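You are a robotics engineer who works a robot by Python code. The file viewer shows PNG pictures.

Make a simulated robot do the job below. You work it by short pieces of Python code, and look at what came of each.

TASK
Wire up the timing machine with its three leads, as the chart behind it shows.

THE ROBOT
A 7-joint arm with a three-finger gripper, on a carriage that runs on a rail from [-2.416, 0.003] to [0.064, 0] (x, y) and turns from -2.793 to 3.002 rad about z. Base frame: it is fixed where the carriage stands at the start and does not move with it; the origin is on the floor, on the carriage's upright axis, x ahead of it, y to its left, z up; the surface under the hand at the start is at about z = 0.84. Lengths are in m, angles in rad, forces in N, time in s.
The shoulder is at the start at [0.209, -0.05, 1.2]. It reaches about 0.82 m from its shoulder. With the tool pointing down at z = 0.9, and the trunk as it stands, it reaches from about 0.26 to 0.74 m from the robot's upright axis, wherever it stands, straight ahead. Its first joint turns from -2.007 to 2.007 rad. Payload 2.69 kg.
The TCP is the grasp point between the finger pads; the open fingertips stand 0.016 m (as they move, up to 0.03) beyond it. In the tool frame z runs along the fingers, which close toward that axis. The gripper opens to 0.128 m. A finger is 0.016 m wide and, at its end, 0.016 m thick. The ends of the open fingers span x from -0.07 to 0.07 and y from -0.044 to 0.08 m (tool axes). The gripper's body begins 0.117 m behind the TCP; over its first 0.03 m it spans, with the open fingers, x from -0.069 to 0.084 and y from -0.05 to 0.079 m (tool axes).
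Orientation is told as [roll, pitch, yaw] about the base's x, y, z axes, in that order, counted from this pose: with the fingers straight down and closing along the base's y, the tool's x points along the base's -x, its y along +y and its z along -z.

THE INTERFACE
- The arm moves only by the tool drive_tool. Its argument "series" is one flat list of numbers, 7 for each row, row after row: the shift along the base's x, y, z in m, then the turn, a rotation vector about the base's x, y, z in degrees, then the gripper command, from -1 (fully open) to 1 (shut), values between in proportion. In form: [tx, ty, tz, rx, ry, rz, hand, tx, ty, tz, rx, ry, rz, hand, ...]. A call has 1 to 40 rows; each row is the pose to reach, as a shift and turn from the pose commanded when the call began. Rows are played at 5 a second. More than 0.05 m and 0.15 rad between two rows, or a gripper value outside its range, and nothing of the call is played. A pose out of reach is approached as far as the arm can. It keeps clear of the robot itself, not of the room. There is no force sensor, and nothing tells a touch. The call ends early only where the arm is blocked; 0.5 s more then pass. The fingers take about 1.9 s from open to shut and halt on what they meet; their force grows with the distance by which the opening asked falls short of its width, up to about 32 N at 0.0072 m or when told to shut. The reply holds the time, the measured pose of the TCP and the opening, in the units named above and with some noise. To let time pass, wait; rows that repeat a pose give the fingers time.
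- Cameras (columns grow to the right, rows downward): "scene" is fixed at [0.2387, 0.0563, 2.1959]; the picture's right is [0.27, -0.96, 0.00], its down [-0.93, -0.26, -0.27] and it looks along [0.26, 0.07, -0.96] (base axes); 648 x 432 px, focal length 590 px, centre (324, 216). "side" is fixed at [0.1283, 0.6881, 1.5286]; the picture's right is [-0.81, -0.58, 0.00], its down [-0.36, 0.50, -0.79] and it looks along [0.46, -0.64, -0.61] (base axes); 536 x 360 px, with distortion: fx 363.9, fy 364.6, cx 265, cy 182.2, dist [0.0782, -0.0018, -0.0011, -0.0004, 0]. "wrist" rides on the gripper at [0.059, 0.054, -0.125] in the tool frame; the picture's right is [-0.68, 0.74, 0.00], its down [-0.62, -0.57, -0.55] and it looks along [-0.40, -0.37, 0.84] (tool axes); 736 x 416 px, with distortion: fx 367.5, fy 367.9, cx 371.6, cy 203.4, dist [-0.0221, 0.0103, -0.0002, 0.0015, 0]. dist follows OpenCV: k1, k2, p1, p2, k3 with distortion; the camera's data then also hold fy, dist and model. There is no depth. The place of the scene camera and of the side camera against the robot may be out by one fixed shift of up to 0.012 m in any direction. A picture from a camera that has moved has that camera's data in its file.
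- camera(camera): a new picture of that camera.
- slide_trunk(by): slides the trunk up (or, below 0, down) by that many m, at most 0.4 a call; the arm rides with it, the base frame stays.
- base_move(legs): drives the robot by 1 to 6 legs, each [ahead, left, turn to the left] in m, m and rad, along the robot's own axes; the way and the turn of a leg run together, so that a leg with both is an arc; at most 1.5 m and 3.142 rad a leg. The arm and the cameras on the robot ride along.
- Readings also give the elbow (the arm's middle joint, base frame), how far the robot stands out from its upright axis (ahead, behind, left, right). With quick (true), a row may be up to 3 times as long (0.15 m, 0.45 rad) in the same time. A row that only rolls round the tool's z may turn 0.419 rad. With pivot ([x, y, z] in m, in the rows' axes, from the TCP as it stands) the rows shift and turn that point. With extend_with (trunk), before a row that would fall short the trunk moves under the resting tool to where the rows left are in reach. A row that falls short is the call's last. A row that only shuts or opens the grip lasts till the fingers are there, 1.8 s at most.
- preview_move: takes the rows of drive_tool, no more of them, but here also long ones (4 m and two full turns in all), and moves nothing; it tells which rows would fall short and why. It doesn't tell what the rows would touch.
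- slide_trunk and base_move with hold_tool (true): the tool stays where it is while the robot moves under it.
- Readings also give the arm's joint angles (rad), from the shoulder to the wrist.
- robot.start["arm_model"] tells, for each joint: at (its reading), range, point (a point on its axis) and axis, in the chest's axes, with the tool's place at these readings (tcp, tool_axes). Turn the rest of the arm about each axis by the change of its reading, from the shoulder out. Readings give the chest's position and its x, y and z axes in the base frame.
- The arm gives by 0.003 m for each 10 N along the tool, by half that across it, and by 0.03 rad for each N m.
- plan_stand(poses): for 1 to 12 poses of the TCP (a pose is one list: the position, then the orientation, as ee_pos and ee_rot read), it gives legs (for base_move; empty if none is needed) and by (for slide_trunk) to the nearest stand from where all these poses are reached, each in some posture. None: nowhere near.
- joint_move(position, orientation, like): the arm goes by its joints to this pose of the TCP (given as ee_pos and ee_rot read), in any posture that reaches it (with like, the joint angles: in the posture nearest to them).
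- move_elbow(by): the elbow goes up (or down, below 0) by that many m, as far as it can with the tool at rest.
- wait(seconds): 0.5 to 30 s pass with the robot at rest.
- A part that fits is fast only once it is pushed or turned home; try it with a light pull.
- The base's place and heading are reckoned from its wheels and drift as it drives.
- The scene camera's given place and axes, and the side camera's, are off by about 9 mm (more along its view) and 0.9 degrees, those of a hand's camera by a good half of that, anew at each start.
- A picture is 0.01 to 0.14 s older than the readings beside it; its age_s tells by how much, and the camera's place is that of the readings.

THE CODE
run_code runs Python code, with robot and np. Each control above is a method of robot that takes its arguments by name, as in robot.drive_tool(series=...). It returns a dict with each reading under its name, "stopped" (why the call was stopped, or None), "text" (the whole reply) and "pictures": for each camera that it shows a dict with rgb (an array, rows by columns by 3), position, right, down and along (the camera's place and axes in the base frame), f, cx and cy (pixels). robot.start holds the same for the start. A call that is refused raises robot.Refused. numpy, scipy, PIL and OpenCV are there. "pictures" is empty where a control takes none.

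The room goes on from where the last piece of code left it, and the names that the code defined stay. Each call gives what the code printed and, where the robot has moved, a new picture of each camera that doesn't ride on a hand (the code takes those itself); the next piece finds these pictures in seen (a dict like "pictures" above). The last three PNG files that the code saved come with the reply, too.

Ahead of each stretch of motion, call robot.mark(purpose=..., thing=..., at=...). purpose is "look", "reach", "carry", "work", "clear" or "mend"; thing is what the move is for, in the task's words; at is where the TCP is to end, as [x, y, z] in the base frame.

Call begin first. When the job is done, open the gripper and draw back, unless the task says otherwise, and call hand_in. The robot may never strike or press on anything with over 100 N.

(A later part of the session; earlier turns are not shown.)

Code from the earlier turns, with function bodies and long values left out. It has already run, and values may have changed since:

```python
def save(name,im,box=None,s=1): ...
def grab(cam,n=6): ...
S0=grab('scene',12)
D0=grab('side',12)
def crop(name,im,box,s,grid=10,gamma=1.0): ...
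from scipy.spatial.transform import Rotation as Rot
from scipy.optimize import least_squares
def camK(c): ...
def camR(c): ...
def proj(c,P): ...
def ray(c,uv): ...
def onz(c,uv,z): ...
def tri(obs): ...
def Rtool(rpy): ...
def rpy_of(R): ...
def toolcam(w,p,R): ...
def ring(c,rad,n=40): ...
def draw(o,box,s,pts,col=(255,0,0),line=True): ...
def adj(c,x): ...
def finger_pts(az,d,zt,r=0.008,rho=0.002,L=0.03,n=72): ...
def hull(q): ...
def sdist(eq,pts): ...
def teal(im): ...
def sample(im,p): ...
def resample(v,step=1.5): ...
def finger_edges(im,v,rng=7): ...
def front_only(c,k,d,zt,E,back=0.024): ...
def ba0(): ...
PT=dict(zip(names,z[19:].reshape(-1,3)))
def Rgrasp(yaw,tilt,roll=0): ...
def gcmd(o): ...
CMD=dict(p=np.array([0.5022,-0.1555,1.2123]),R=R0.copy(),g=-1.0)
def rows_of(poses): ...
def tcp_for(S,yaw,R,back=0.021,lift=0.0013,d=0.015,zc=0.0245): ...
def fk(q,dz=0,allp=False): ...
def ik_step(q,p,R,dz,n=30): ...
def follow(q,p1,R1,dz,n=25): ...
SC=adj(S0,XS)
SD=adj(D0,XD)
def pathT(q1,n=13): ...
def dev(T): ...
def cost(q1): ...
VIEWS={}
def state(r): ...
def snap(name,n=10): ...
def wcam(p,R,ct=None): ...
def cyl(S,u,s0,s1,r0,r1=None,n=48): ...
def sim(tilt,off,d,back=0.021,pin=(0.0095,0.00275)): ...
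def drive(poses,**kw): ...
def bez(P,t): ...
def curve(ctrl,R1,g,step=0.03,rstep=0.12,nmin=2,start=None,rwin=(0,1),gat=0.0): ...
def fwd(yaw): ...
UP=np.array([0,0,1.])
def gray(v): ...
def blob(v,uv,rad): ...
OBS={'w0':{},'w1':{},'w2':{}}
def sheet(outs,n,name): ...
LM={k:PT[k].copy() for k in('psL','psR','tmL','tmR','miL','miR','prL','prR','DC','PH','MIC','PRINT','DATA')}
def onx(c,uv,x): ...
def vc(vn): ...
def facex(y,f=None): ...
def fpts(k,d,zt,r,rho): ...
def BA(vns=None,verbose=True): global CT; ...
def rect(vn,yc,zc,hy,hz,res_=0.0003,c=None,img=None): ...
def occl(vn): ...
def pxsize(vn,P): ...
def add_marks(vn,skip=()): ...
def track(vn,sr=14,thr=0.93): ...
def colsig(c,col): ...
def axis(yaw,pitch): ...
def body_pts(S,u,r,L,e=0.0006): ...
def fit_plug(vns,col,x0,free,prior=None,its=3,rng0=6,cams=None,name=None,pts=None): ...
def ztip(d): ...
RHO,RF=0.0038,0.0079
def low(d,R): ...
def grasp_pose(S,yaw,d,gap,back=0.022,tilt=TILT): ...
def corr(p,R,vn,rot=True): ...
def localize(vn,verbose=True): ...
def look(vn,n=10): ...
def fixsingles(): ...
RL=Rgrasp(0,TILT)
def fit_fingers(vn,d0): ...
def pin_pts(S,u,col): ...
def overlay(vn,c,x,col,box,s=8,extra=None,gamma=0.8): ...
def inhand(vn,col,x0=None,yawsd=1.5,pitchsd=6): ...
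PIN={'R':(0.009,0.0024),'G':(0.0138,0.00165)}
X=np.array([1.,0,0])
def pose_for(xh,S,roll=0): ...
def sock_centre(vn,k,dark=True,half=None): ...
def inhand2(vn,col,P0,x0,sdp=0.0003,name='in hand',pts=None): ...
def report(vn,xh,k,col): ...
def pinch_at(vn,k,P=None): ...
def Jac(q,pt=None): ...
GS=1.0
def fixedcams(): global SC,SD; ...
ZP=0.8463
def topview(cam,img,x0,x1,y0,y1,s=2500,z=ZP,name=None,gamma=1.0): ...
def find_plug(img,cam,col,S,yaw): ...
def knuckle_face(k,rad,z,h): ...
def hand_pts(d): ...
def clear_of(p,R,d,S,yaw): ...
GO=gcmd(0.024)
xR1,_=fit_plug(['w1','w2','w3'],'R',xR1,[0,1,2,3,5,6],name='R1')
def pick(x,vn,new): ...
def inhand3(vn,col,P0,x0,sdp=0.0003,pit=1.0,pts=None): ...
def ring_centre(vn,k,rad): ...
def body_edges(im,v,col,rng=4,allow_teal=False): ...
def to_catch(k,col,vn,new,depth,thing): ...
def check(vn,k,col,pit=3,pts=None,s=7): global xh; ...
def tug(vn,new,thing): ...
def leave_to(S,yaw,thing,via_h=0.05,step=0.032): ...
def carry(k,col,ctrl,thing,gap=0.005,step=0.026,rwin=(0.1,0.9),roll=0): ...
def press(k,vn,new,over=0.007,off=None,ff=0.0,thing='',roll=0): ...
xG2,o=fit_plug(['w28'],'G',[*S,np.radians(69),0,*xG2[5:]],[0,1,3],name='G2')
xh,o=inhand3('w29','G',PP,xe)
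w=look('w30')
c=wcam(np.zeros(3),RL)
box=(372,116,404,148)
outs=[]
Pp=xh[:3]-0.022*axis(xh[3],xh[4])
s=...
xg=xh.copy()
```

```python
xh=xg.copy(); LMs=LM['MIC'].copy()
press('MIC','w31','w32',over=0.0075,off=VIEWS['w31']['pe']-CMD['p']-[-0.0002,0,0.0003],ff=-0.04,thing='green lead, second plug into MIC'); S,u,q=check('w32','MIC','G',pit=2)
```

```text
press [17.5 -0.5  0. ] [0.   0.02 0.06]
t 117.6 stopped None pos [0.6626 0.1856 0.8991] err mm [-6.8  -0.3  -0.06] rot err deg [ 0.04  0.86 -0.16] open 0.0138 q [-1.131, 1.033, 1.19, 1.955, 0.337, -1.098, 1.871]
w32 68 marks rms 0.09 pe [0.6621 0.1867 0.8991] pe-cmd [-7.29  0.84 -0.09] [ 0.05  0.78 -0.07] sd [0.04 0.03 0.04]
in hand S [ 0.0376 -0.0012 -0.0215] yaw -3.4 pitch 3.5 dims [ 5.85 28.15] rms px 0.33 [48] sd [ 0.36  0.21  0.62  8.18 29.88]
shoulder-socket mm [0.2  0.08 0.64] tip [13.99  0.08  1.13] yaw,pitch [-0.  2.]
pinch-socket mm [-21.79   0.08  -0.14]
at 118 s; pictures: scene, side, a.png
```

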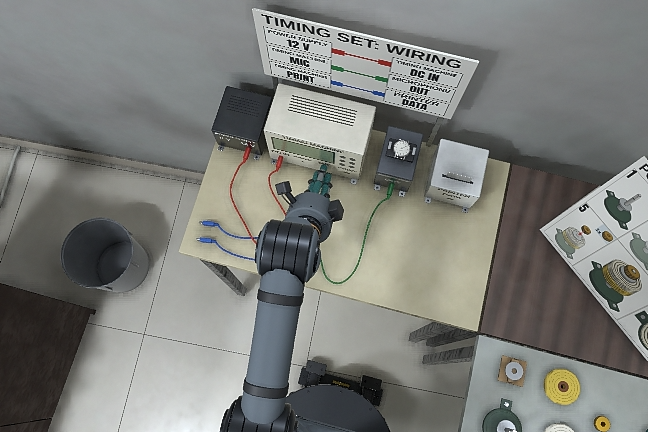

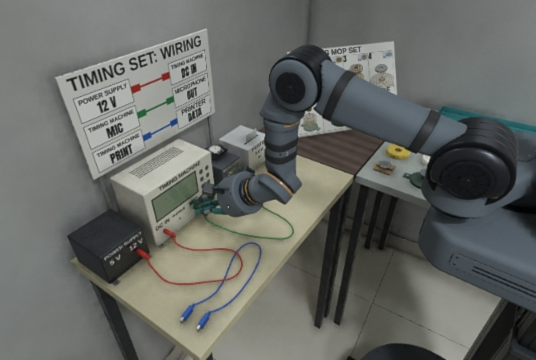

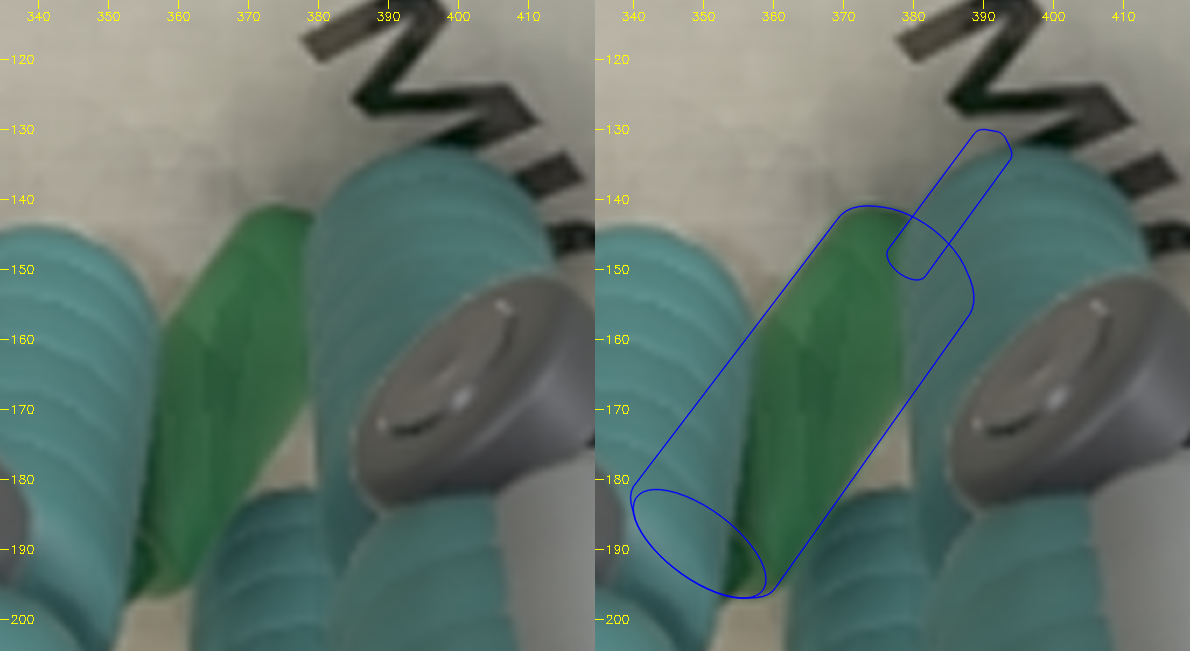

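```python
tug('w32','w33','green lead, second plug: light pull'); S,u,q=check('w33','MIC','G',pit=2)
def seat_depth(vn,k,col,x0):
    "depth of the shoulder, taking it to lie on the socket's axis"
    x,o=fit_plug([vn],col,[*LM[k],0,0,*x0[5:]],[0,1,2,3,4],prior=lambda y:np.r_[(y[1:3]-LM[k][1:])/0.00015,y[3:5]/0.05],name='  '+k+' '+vn,rng0=4)
    print(k,vn,'shoulder - panel mm %.2f'%((x[0]-LM[k][0])*1e3)); return x
for n in('w12','w21','w27','w33','w22','w28','w30'): localize(n,False)
seat_depth('w12','DC','R',xR1); seat_depth('w21','V12','R',xR1); seat_depth('w27','OUT','G',xG2); seat_depth('w33','MIC','G',xG2); xs=seat_depth('w15','DC','R',xR1); seat_depth('w22','DC','R',xR1)
xs,o1=fit_plug(['w15','w22','w28'],'R',[*LM['DC'],0,0,*xR1[5:]],[0,1,2,3,4],prior=lambda y:np.r_[(y[1:3]-LM['DC'][1:])/0.0003,y[3:5]/0.06],name='seated DC',rng0=3); print((xs[:3]-LM['DC'])*1e3)
```

```text
t 119.1 stopped None pos [0.6623 0.1856 0.8989] err mm [ 1.98 -0.88 -0.22] rot err deg [ 0.09  0.06 -0.22] open 0.0138 q [-1.145, 1.047, 1.196, 1.963, 0.346, -1.131, 1.88]
w33 72 marks rms 0.10 pe [0.6618 0.1868 0.8988] pe-cmd [ 1.47  0.27 -0.32] [ 0.05 -0.01 -0.14] sd [0.04 0.03 0.04]
in hand S [ 0.0376 -0.0012 -0.0217] yaw -3.4 pitch 3.1 dims [ 5.85 28.15] rms px 0.34 [47] sd [ 0.37  0.21  0.63  8.83 30.03]
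shoulder-socket mm [0.15 0.06 0.71] tip [13.94  0.03  1.3 ] yaw,pitch [-0.1  2.5]
pinch-socket mm [-21.83   0.11  -0.24]
  DC w12 S [0.6989 0.2954 0.8759] yaw 1.2 pitch -1.5 dims [ 5.81 28.08] rms px 0.44 [71] sd [ 0.22  0.08  0.15 11.26 25.39]
DC w12 shoulder - panel mm -0.04
  V12 w21 S [0.6996 0.3764 0.8756] yaw -0.5 pitch -0.3 dims [ 5.81 28.08] rms px 0.27 [55] sd [ 0.34  0.09  0.15 12.47 29.28]
V12 w21 shoulder - panel mm 0.38
  OUT w27 S [0.6995 0.0248 0.8759] yaw -0.3 pitch 2.7 dims [ 5.85 28.15] rms px 0.12 [37] sd [ 0.27  0.08  0.14 14.92 39.64]
OUT w27 shoulder - panel mm 0.47
  MIC w33 S [0.6998 0.1875 0.8759] yaw 0.7 pitch 4.1 dims [ 5.85 28.15] rms px 0.28 [49] sd [ 0.29  0.09  0.15 13.69 39.11]
MIC w33 shoulder - panel mm 0.87
  DC w15 S [0.6989 0.2953 0.876 ] yaw 1.7 pitch -0.7 dims [ 5.81 28.08] rms px 0.12 [98] sd [ 0.27  0.2   0.19 28.7  27.72]
DC w15 shoulder - panel mm -0.06
  DC w22 S [0.699  0.2955 0.8759] yaw -2.6 pitch -0.3 dims [ 5.81 28.08] rms px 0.32 [65] sd [ 0.35  0.15  0.12 44.15 19.57]
DC w22 shoulder - panel mm 0.03
seated DC S [0.6987 0.2954 0.8761] yaw 0.8 pitch -1.4 dims [ 5.81 28.08] rms px 0.22 [98, 64, 59] sd [0.08 0.08 0.07 5.83 4.83]
[-0.292  -0.1298  0.247 ]
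at 120 s; pictures: scene, side, a.png
```

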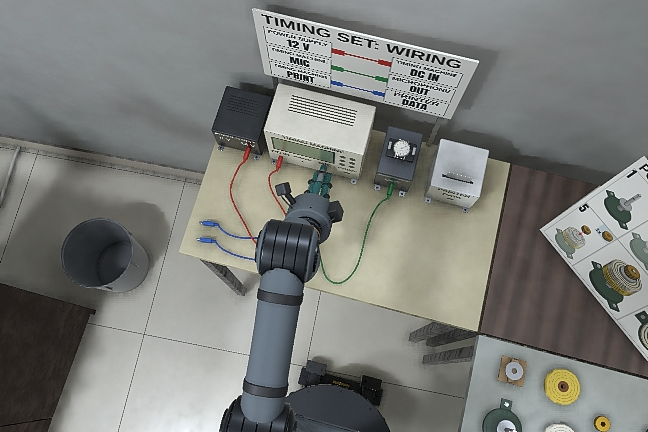

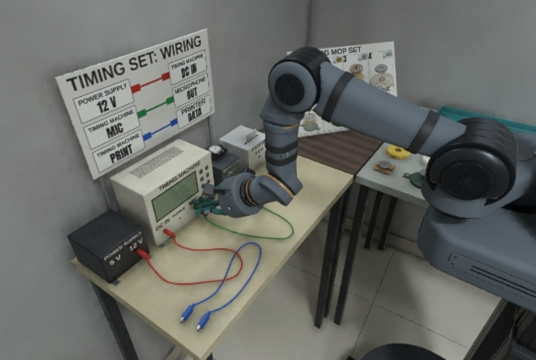

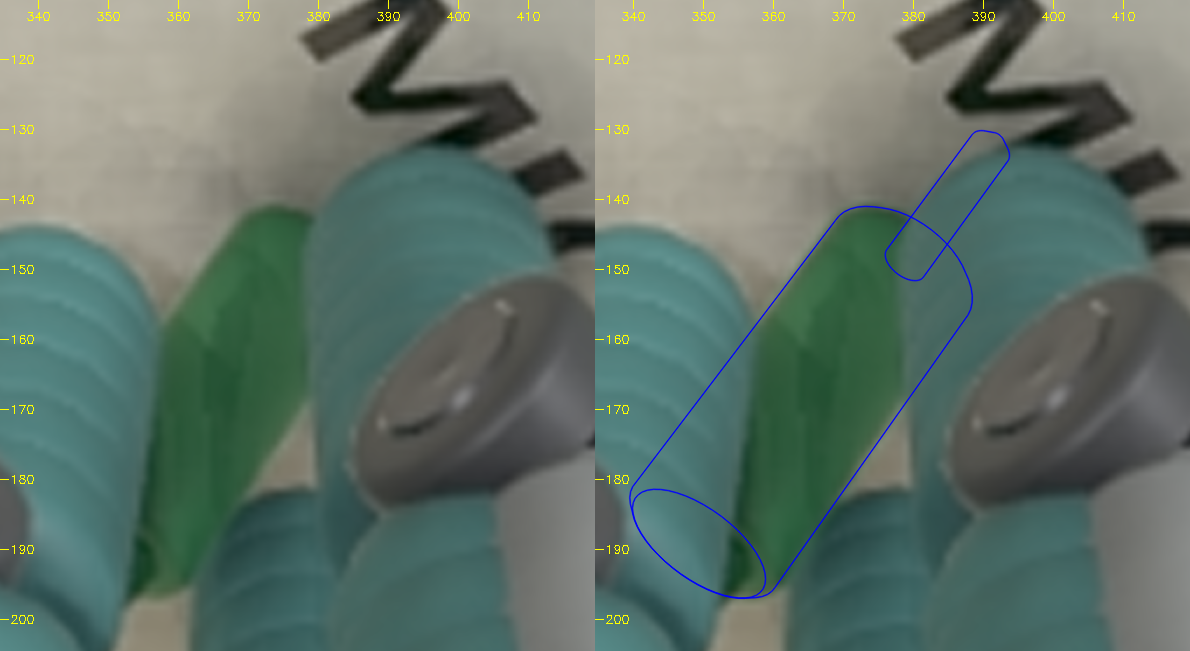

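```python
G22=gcmd(0.022); p0=CMD['p'].copy(); R0_=CMD['R']
xh=np.r_[0.0393,-0.0001,-0.0230,0,0,xR1[5:]]; p,R=pose_for(xh,np.array([0.6987,0.2954,0.876])); pc=p-[-0.0002,0.0001,0.0]
robot.mark(purpose='clear',thing='green lead, second plug in MIC',at=[float(v) for v in p0])
drive([(p0,R0_,G22)])
robot.mark(purpose='mend',thing='red lead, plug in DC IN not fully home',at=[float(v) for v in p])
pa=pc+[-0.006,0,0.012]
rows=curve([p0+[-0.02,0,0.04],p0+[-0.025,0.05,0.045],pc+[-0.02,0,0.04],pa],R,G22,step=0.02)+[(pc+[-0.0025,0,0.005],R,G22),(pc+[-0.0005,0,0.001],R,G22),(pc,R,G22)]
print(len(rows),np.round([r_[0] for r_ in rows],3))
drive(rows); w=look('w34'); report('w34',xh,'DC','R'); xs=seat_depth('w34','DC','R',xR1); crop('a.png',w['rgb'],(300,100,440,240),6,gamma=0.8)
```

```text
t 120.6 stopped None pos [0.66   0.1852 0.8982] err mm [-0.32 -1.28 -0.92] rot err deg [ 0.09  0.06 -0.22] open 0.0215 q [-1.148, 1.052, 1.197, 1.967, 0.347, -1.138, 1.883]
13 [[0.657 0.187 0.906]
 [0.652 0.191 0.916]
 [0.646 0.201 0.926]
 [0.642 0.217 0.933]
 [0.64  0.236 0.937]
 [0.641 0.256 0.936]
 [0.643 0.274 0.932]
 [0.646 0.287 0.926]
 [0.65  0.294 0.917]
 [0.654 0.295 0.911]
 [0.657 0.295 0.904]
 [0.659 0.295 0.9  ]
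 [0.66  0.295 0.899]]
t 123.5 stopped None pos [0.6585 0.2957 0.8986] err mm [-1.1  0.3 -0.4] rot err deg [ 0.06  0.17 -0.07] open 0.0217 q [-1.26, 0.836, 1.236, 1.751, 0.735, -0.956, 1.737]
w34 60 marks rms 0.10 pe [0.6591 0.2957 0.899 ] pe-cmd [-0.53  0.34 -0.03] [-0.02  0.08 -0.02] sd [0.07 0.05 0.06]
shoulder-socket mm [-0.64  0.09  0.05] tip [8.36 0.08 0.04] yaw,pitch [-0.  -0.1]
  DC w34 S [0.6989 0.2954 0.8759] yaw 1.6 pitch -0.0 dims [ 5.81 28.08] rms px 0.36 [101] sd [ 0.2   0.08  0.14 11.04 24.36]
DC w34 shoulder - panel mm -0.05
at 124 s; pictures: scene, side, a.png
```

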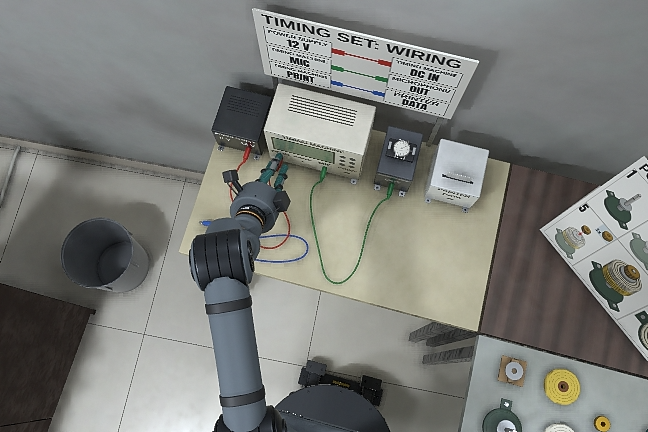

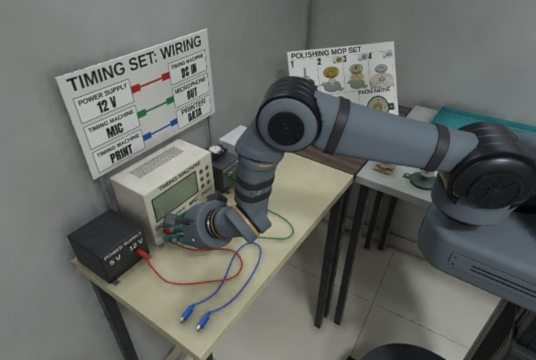

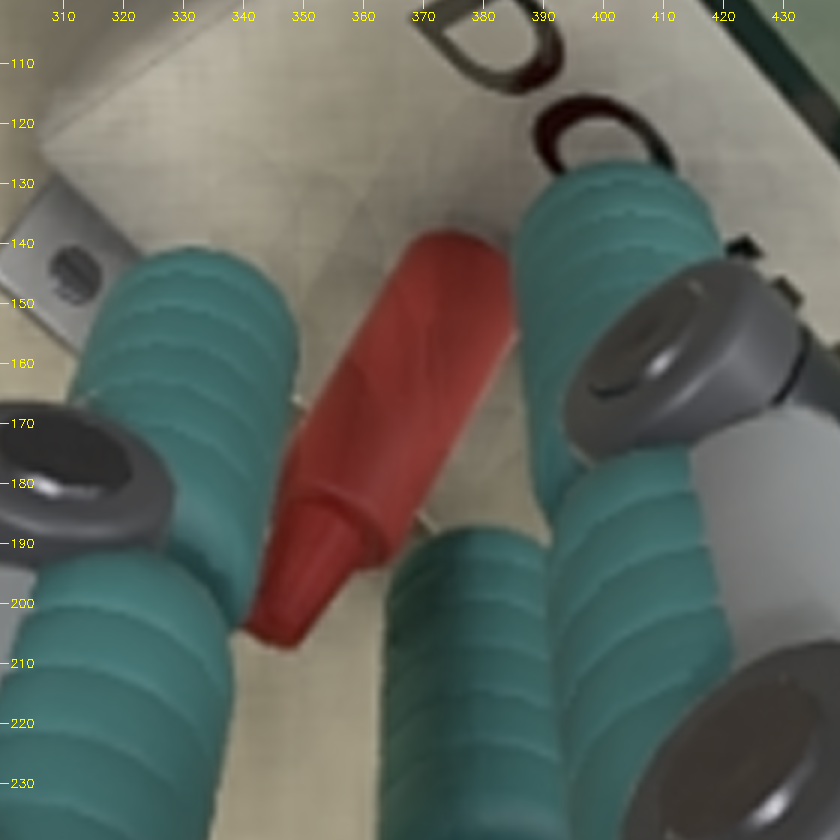

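```python
p0=CMD['p'].copy(); R=CMD['R']
robot.mark(purpose='work',thing='red lead, plug in DC IN: press home',at=[float(v) for v in p0+X*0.001])
drive([(p0,R,GS)]+[(p0+np.array([d,-0.09*d,0])*1e-3,R,GS) for d in(2,4.5,7,8.5)]); w=look('w35')
xs=seat_depth('w35','DC','R',xR1); print('hand moved mm',(VIEWS['w35']['pe']-VIEWS['w34']['pe'])*1e3)
P_=np.array([0.0175,-0.0001,-0.023]); [pinch_at(n,'DC',P_) for n in('w34','w35')]
crop('a.png',w['rgb'],(335,112,420,205),7,gamma=0.8)
```

```text
t 129.6 stopped None pos [0.6608 0.2959 0.8983] err mm [-7.3   1.27 -0.7 ] rot err deg [-0.06  0.68 -0.13] open 0.0146 q [-1.248, 0.822, 1.236, 1.738, 0.737, -0.927, 1.716]
w35 66 marks rms 0.10 pe [0.6603 0.2957 0.8987] pe-cmd [-7.79  1.05 -0.32] [-0.12  0.71 -0.07] sd [0.07 0.05 0.06]
  DC w35 S [0.6999 0.2954 0.8759] yaw 1.2 pitch -0.7 dims [ 5.81 28.08] rms px 0.34 [65] sd [ 0.24  0.08  0.15 16.15 34.09]
DC w35 shoulder - panel mm 0.93
hand moved mm [ 1.2415 -0.0541 -0.2973]
pinch-socket mm [-22.44   0.09   0.08]
pinch-socket mm [-21.45  -0.01  -0.4 ]
at 130 s; pictures: scene, side, a.png
```

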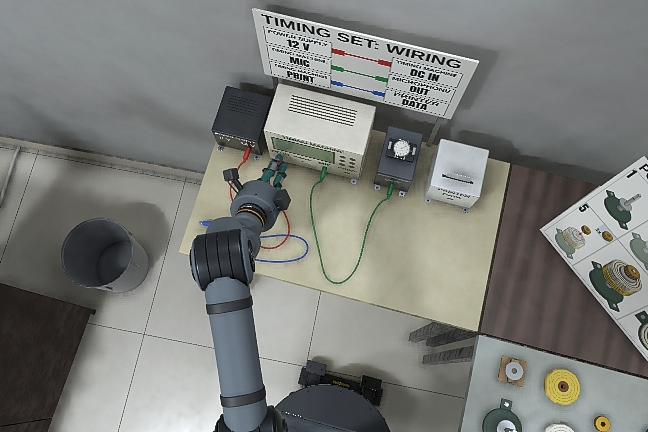

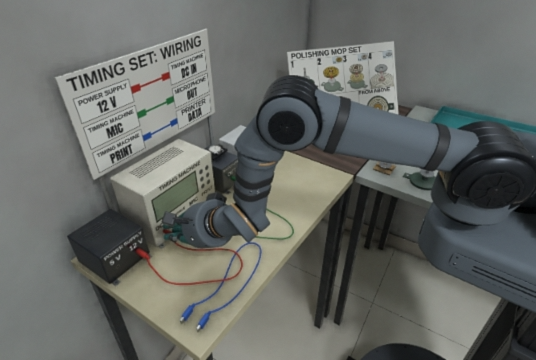

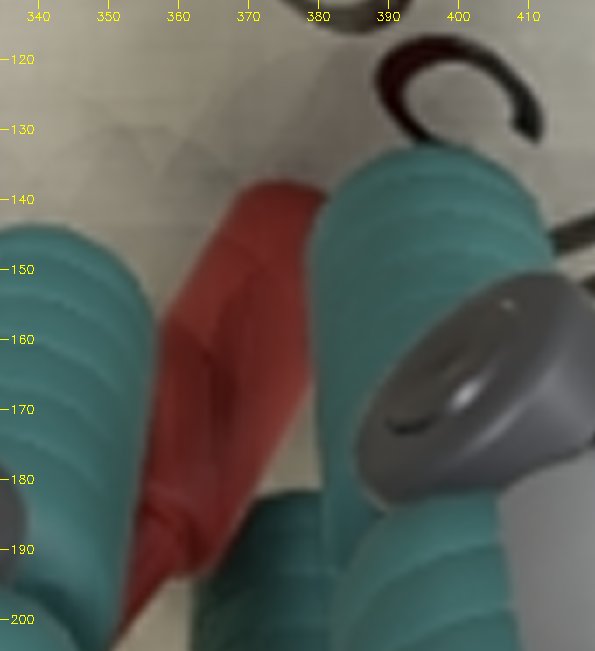

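```python
tug('w35','w36','red lead, plug in DC IN: light pull'); xs=seat_depth('w36','DC','R',xR1); pinch_at('w36','DC',P_)
Dn=grab('side',8)
SB1,yB1=find_plug(S0['rgb'],SC,'B',PT['B1s'][:2],98); SB2,yB2=find_plug(S0['rgb'],SC,'B',PT['B2s'][:2],98)
for im in(D0['rgb'],Dn['rgb']): find_plug(im,SD,'B',SB1,98); find_plug(im,SD,'B',SB2,98)
crop('b.png',Dn['rgb'],(165,290,225,340),14)
topview(SD,Dn['rgb'],0.38,0.70,0.0,0.5,2400,name='t.png')
```

```text
t 131.1 stopped None pos [0.6606 0.2958 0.8978] err mm [ 2.09  0.43 -1.04] rot err deg [-0.   -0.   -0.01] open 0.0146 q [-1.26, 0.836, 1.237, 1.749, 0.731, -0.958, 1.738]
w36 66 marks rms 0.09 pe [0.66   0.2955 0.8982] pe-cmd [ 1.54  0.15 -0.64] [ 0.01 -0.02  0.05] sd [0.07 0.05 0.07]
  DC w36 S [0.6999 0.2954 0.8759] yaw 1.1 pitch -0.4 dims [ 5.81 28.08] rms px 0.37 [64] sd [ 0.23  0.09  0.15 14.55 30.78]
DC w36 shoulder - panel mm 0.91
pinch-socket mm [-21.42  -0.09  -0.66]
B S [500.3 433.5] yaw 96.8 corr 0.98
B S [459.9 426.9] yaw 97.4 corr 0.97
B S [500.9 430.2] yaw 100.3 corr 0.96
B S [460.9 424.1] yaw 100.1 corr 0.97
B S [501.  430.1] yaw 100.2 corr 0.96
B S [461.1 424. ] yaw 99.8 corr 0.96
at 134 s; pictures: scene, side, b.png, t.png
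```

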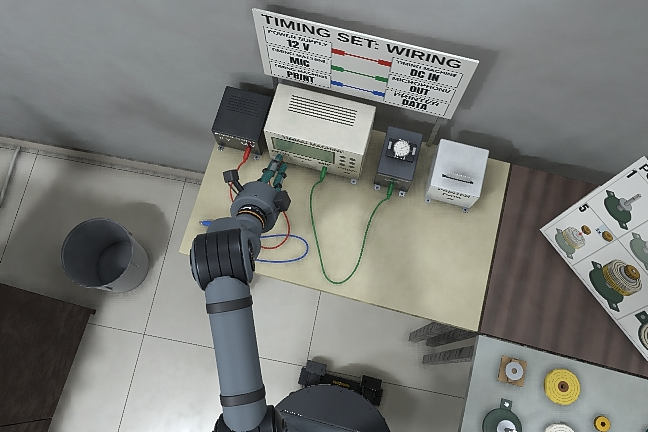

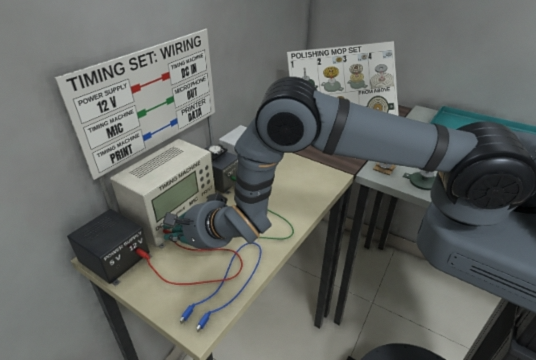

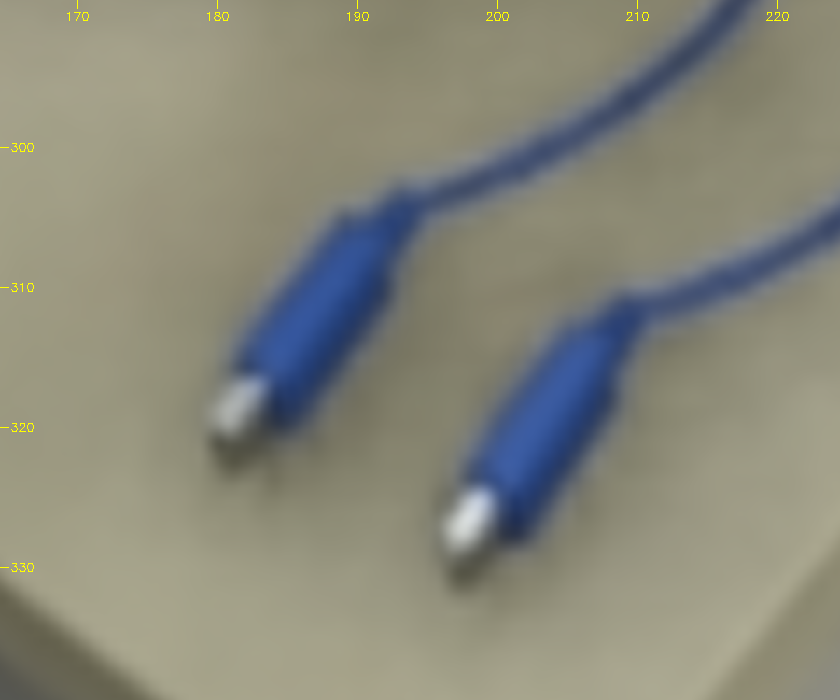

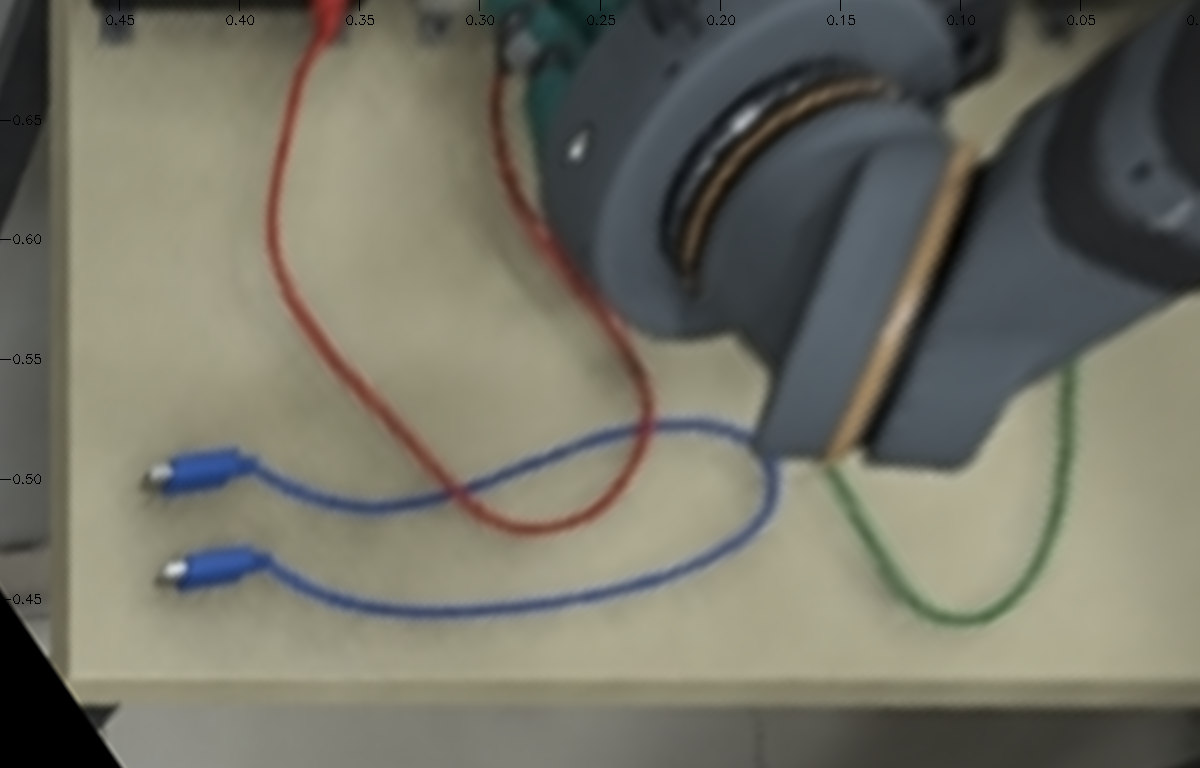

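```python
def leave_to(S,yaw,thing,via_h=0.05,step=0.032):
    "open at the socket and flow on to the stop above the next plug"
    p0=CMD['p']+X*0.0003; R0_=CMD['R']; pg,Rg=grasp_pose(S,yaw,0.02,0.0018); pl=pg-0.018*fwd(yaw)+0.028*UP
    rows=curve([p0+[-0.045,0,0.045],(p0+pl)/2+[-0.02,0,via_h+0.015],pl-0.02*fwd(yaw)+0.04*UP,pl],Rg,GO,step=step,rwin=(0.15,0.92),start=(p0,R0_,G22),gat=0.3)
    rows=[(p,R,g if g==G22 else gcmd(0.0255)) for p,R,g in rows]
    t=robot.preview_move(series=rows_of([(p0,R0_,G22)]+rows))['text']; print(len(rows),t); assert t.startswith('every')
    robot.mark(purpose='clear',thing='plug in its socket',at=[float(v) for v in p0])
    drive([(p0,R0_,G22)])
    robot.mark(purpose='reach',thing=thing,at=[float(v) for v in pg])
    return drive(rows)
GO=gcmd(0.0255)
S=np.array([0.5005,0.4335,ZP]); leave_to(S,98,'blue lead, first plug',via_h=0.04); w=look('w37')
crop('w.png',w['rgb'],(0,0,736,416),2,grid=50); crop('a.png',w['rgb'],(250,55,400,195),8)
```

```text
23 every row is in reach
t 136.7 stopped None pos [0.6588 0.2945 0.8988] err mm [-0.01 -0.87 -0.04] rot err deg [ 0.   -0.12  0.05] open 0.0225 q [-1.262, 0.838, 1.237, 1.752, 0.731, -0.963, 1.742]
t 141.5 stopped None pos [0.5084 0.3771 0.8988] err mm [ 0.13 -1.09 -1.33] rot err deg [-0.13  0.1   0.14] open 0.0248 q [-0.604, 0.431, 1.237, 1.728, -1.36, -1.127, 2.094]
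w37 1 marks rms 0.02 pe [0.5093 0.378  0.8992] pe-cmd [ 0.98 -0.16 -0.97] [-0.19  0.09  0.21] sd [0.65 0.38 0.33]
at 142 s; pictures: scene, side, w.png, a.png
```

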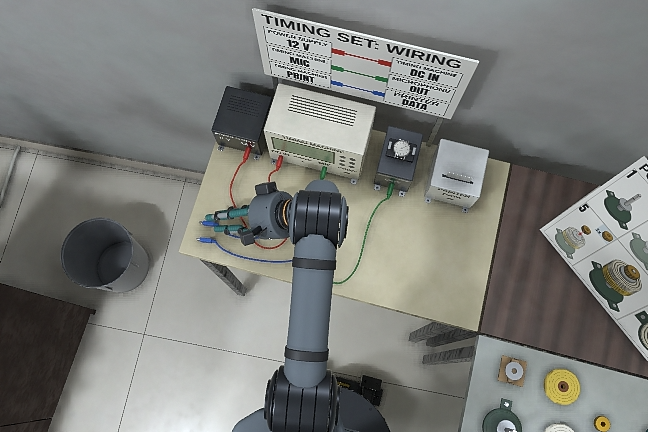

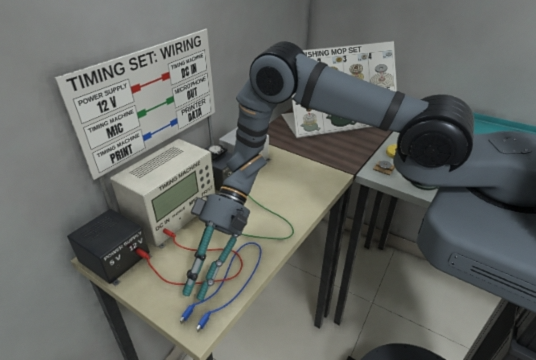

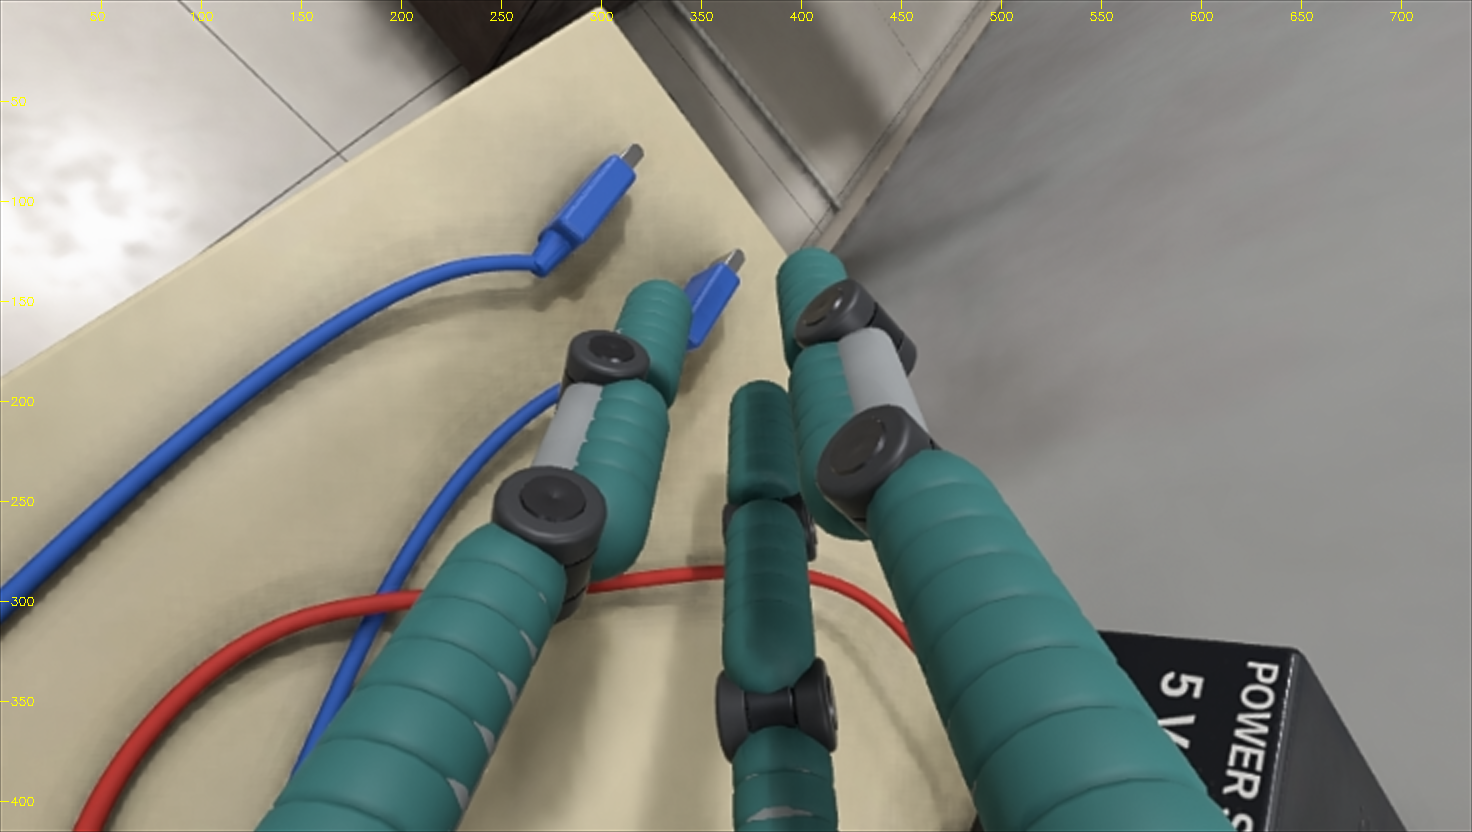

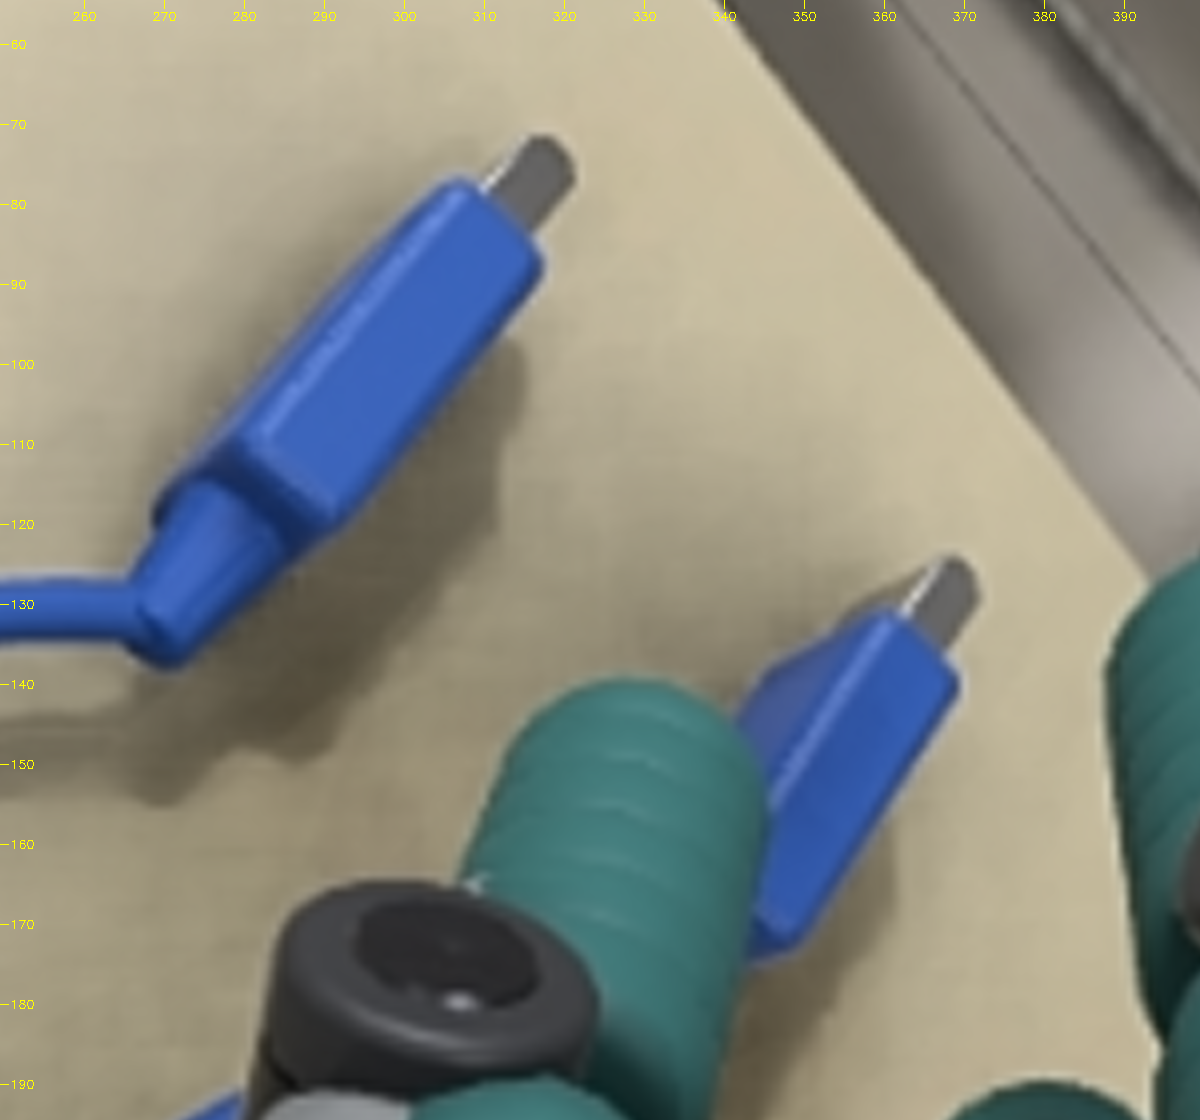

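```python
ZT=0.8404
def frame(x): return Rot.from_euler('ZYX',[x[3],-x[4],x[8]]).as_matrix()
SPH=np.array([[a,b,c] for a in(-1,-.5,0,.5,1) for b in(-1,-.5,0,.5,1) for c in(-1,-.5,0,.5,1) if max(abs(a),abs(b),abs(c))==1]); SPH=SPH/np.linalg.norm(SPH,axis=1)[:,None]
def rbox(s0,s1,a,b,e): return np.vstack([np.array([s,y,z])+e*SPH for s in(s0+e,s1-e) for y in(-a+e,a-e) for z in(-b+e,b-e)])
EDGE=0.0015
def box_pts(x): return x[:3]+rbox(-x[6],0,x[5],x[7],EDGE)@frame(x).T
TONG=[0.0115,0.006,0.00225]
def tong_pts(x):
    L,a,b=TONG; return x[:3]+np.vstack([rbox(-0.001,L-0.001,a,b,0.0004),rbox(-0.001,L,a-0.0008,b-0.0008,0.0004)])@frame(x).T
def up_extent(x): return -((box_pts(x)-x[:3])[:,2].min())
ontable=lambda y:[(y[2]-up_extent(y)-ZT)/0.00005]
c=vc('w37'); S=onz(c,(310,85),0.8484)
for e in(0.001,0.0015,0.002):
    EDGE=e; xB2,o2=fit_plug(['w37'],'B',[*S,np.radians(98),0,0.008,0.028,0.0042,np.pi/2],[0,1,2,3,5,6,7],ontable,pts=box_pts,name='B2')
EDGE=0.0015; xB2,o2=fit_plug(['w37'],'B',xB2,[0,1,2,3,5,6,7],ontable,pts=box_pts,name='B2')
S=onz(c,(359,137),0.8484); xB1,o1=fit_plug(['w37'],'B',[*S,*xB2[3:]],[0,1,2,3,5,7],ontable,pts=box_pts,name='B1')
def overlayB(vn,c,x,box,s=8,gamma=0.8):
    o=crop(None,VIEWS[vn]['rgb'],box,s,gamma=gamma)
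    for P in(box_pts(x),tong_pts(x)): v=hull(proj(c,P))[0]; draw(o,box,s,np.vstack([v,v[:1]]),(255,0,0))
    return o
sheet([overlayB('w37',c,xB2,(258,62,333,137)),overlayB('w37',c,xB1,(315,112,390,187))],2,'a.png')
```

```text
B2 S [0.4598 0.4255 0.8488] yaw 98.9 pitch 0.0 dims [   8.44   26.07    4.27 1570.8 ] rms px 0.26 [118] sd [0.05 0.69 0.44 4.61 0.44 0.64 0.06]
B2 S [0.4598 0.4256 0.849 ] yaw 98.9 pitch 0.0 dims [   8.59   26.69    4.31 1570.8 ] rms px 0.26 [118] sd [0.05 0.75 0.48 4.56 0.48 0.66 0.06]
B2 S [0.4598 0.426  0.8489] yaw 98.8 pitch 0.0 dims [   8.52   27.31    4.37 1570.8 ] rms px 0.27 [117] sd [0.05 0.79 0.51 4.74 0.51 0.68 0.07]
B2 S [0.4598 0.4255 0.849 ] yaw 98.9 pitch 0.0 dims [   8.58   26.69    4.31 1570.8 ] rms px 0.26 [118] sd [0.05 0.73 0.46 4.69 0.46 0.65 0.06]
B1 S [0.4999 0.4323 0.8484] yaw 98.4 pitch 0.0 dims [   8.05   26.69    4.42 1570.8 ] rms px 0.20 [81] sd [0.11 0.38 0.25 6.27 0.25 0.08]
at 142 s; pictures: a.png
```

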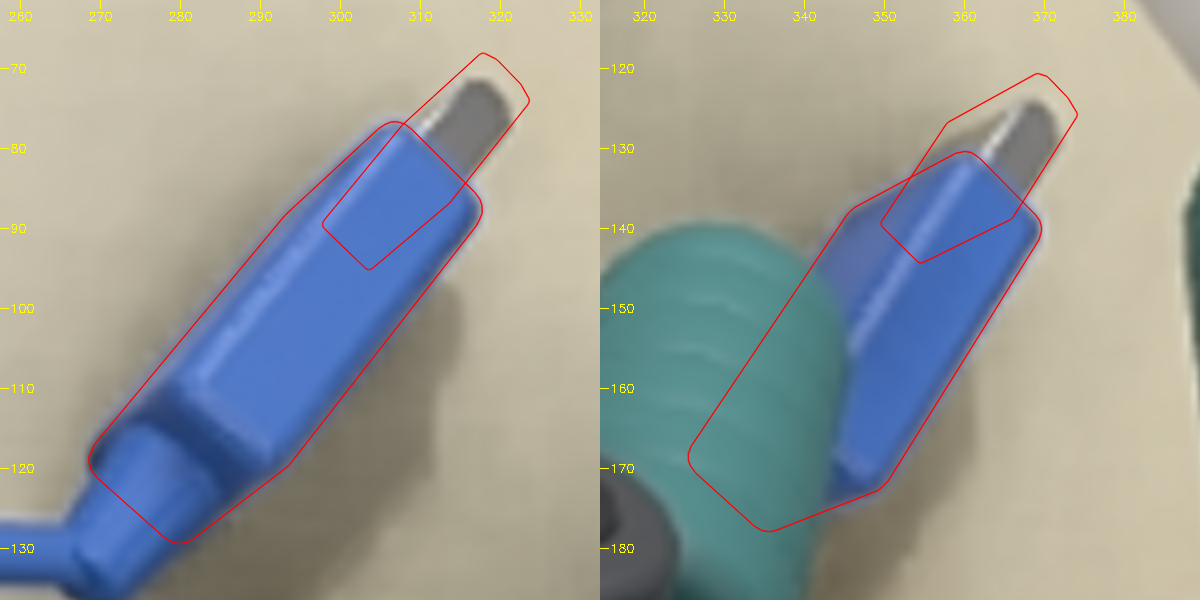

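```python
EDGE=0.0018; TONG=[0.0095,0.006,0.00225]; PIN['B']=(0.0095,0.003); TILT=60; RL=Rgrasp(0,TILT); RHO=0.0035
DB=(0.008+RF)/0.866
def poseB(S,yaw,d,gap,back=0.0225,side=0.0):
    R=Rgrasp(yaw,TILT); f=fwd(yaw); l=np.array([-f[1],f[0],0])
    p=np.asarray(S)-f*back+l*side-R@np.array([0,-DB/2,ztip(DB)-RHO]); p[2]=ZT+gap+low(d,R); return p,R
xB1,_=fit_plug(['w37'],'B',[*xB1[:5],0.008,0.028,0.00445,np.pi/2],[0,1,2,3],ontable,pts=box_pts,name='B1')
xB2,_=fit_plug(['w37'],'B',[*xB2[:5],0.008,0.028,0.00445,np.pi/2],[0,1,2,3],ontable,pts=box_pts,name='B2')
G34=gcmd(0.034)
def tip_rows(x,vn):
    S=x[:3]; yaw=np.degrees(x[3]); P=lambda gap,back,side:corr(*poseB(S,yaw,0.025,gap,back,side),vn)
    pa,Rc=P(0.013,0.018,-0.0066)
    rows=curve([pa+0.006*UP-0.003*fwd(yaw),pa],Rc,G34,step=0.008,rstep=0.04)
    rows+=[(P(0.0098,0.018,-0.0068)[0],Rc,G34)]+[(P(0.0095,0.018,s)[0],Rc,G34) for s in(-0.0095,-0.013,-0.0165,-0.020)]
    rows+=[(P(0.0105,0.019,-0.018)[0],Rc,G34),(P(0.011,0.021,-0.0135)[0],Rc,G34),(P(0.0105,0.0225,-0.0117)[0],Rc,G34)]
    return rows
rows=tip_rows(xB1,'w37'); print(len(rows),np.round([r_[0] for r_ in rows],4)); print(robot.preview_move(series=rows_of(rows))['text'])
p,R=poseB(xB1[:3],98.4,0.02,0); Q=p+hand_pts(0.02)@R.T; kn=Q[(Q-p)@R[:,2]<-0.003]; print('knuckles over table mm',(kn[:,2].min()-ZT)*1e3)
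```

```text
B1 S [0.4999 0.4327 0.8484] yaw 98.2 pitch 0.0 dims [   8.     28.      4.45 1570.8 ] rms px 0.28 [82] sd [0.07 0.11 0.05 5.03]
B2 S [0.4598 0.4267 0.8484] yaw 98.6 pitch 0.0 dims [   8.     28.      4.45 1570.8 ] rms px 0.29 [118] sd [0.05 0.1  0.05 3.48]
13 [[0.5087 0.3812 0.8986]
 [0.5095 0.3864 0.8959]
 [0.5102 0.3923 0.8922]
 [0.5106 0.3969 0.8884]
 [0.5105 0.3989 0.8856]
 [0.5107 0.3989 0.8824]
 [0.5134 0.3993 0.8821]
 [0.5168 0.3998 0.8821]
 [0.5203 0.4003 0.8821]
 [0.5238 0.4008 0.8821]
 [0.5219 0.3995 0.8831]
 [0.5178 0.3969 0.8836]
 [0.5162 0.3951 0.8831]]
every row is in reach
knuckles over table mm 12.214776932636395
at 142 s; pictures: scene, side
```

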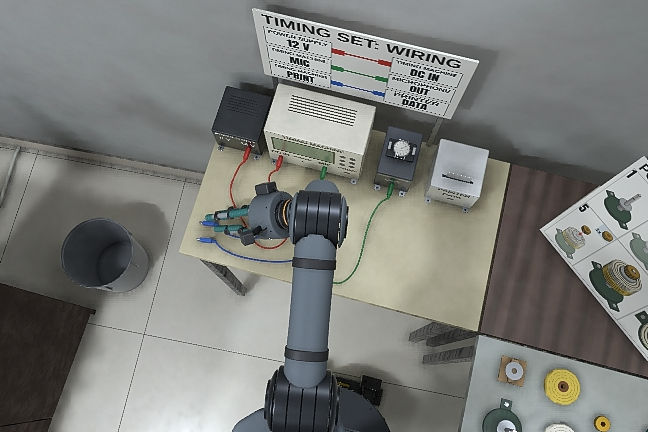

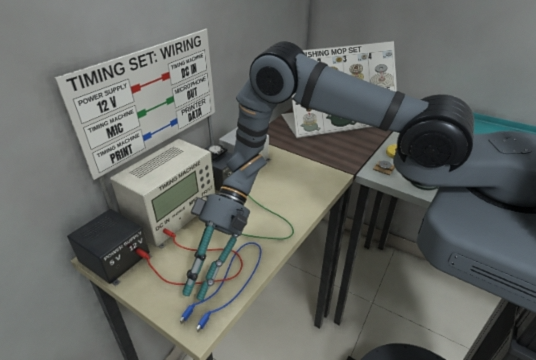

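```python
robot.mark(purpose='work',thing='blue lead, first plug: lay it flat',at=[float(v) for v in rows[-1][0]])
drive(rows); w=look('w38'); crop('w.png',w['rgb'],(150,0,550,330),3.5,grid=20)
Dn=grab('side',8); crop('b.png',Dn['rgb'],(160,260,240,340),11)
```

```text
t 144.4 stopped None pos [0.5151 0.3946 0.8838] err mm [-1.1  -0.54  0.68] rot err deg [-0.16 -0.2   0.13] open 0.0341 q [-0.583, 0.394, 1.368, 1.593, -1.286, -1.23, 2.114]
w38 0 marks rms 0.00 pe [0.5152 0.3956 0.8838] pe-cmd [-0.98  0.48  0.65] [-0.24 -0.15  0.1 ] sd [0.51 0.82 0.5 ]
at 144 s; pictures: scene, side, w.png, b.png
```

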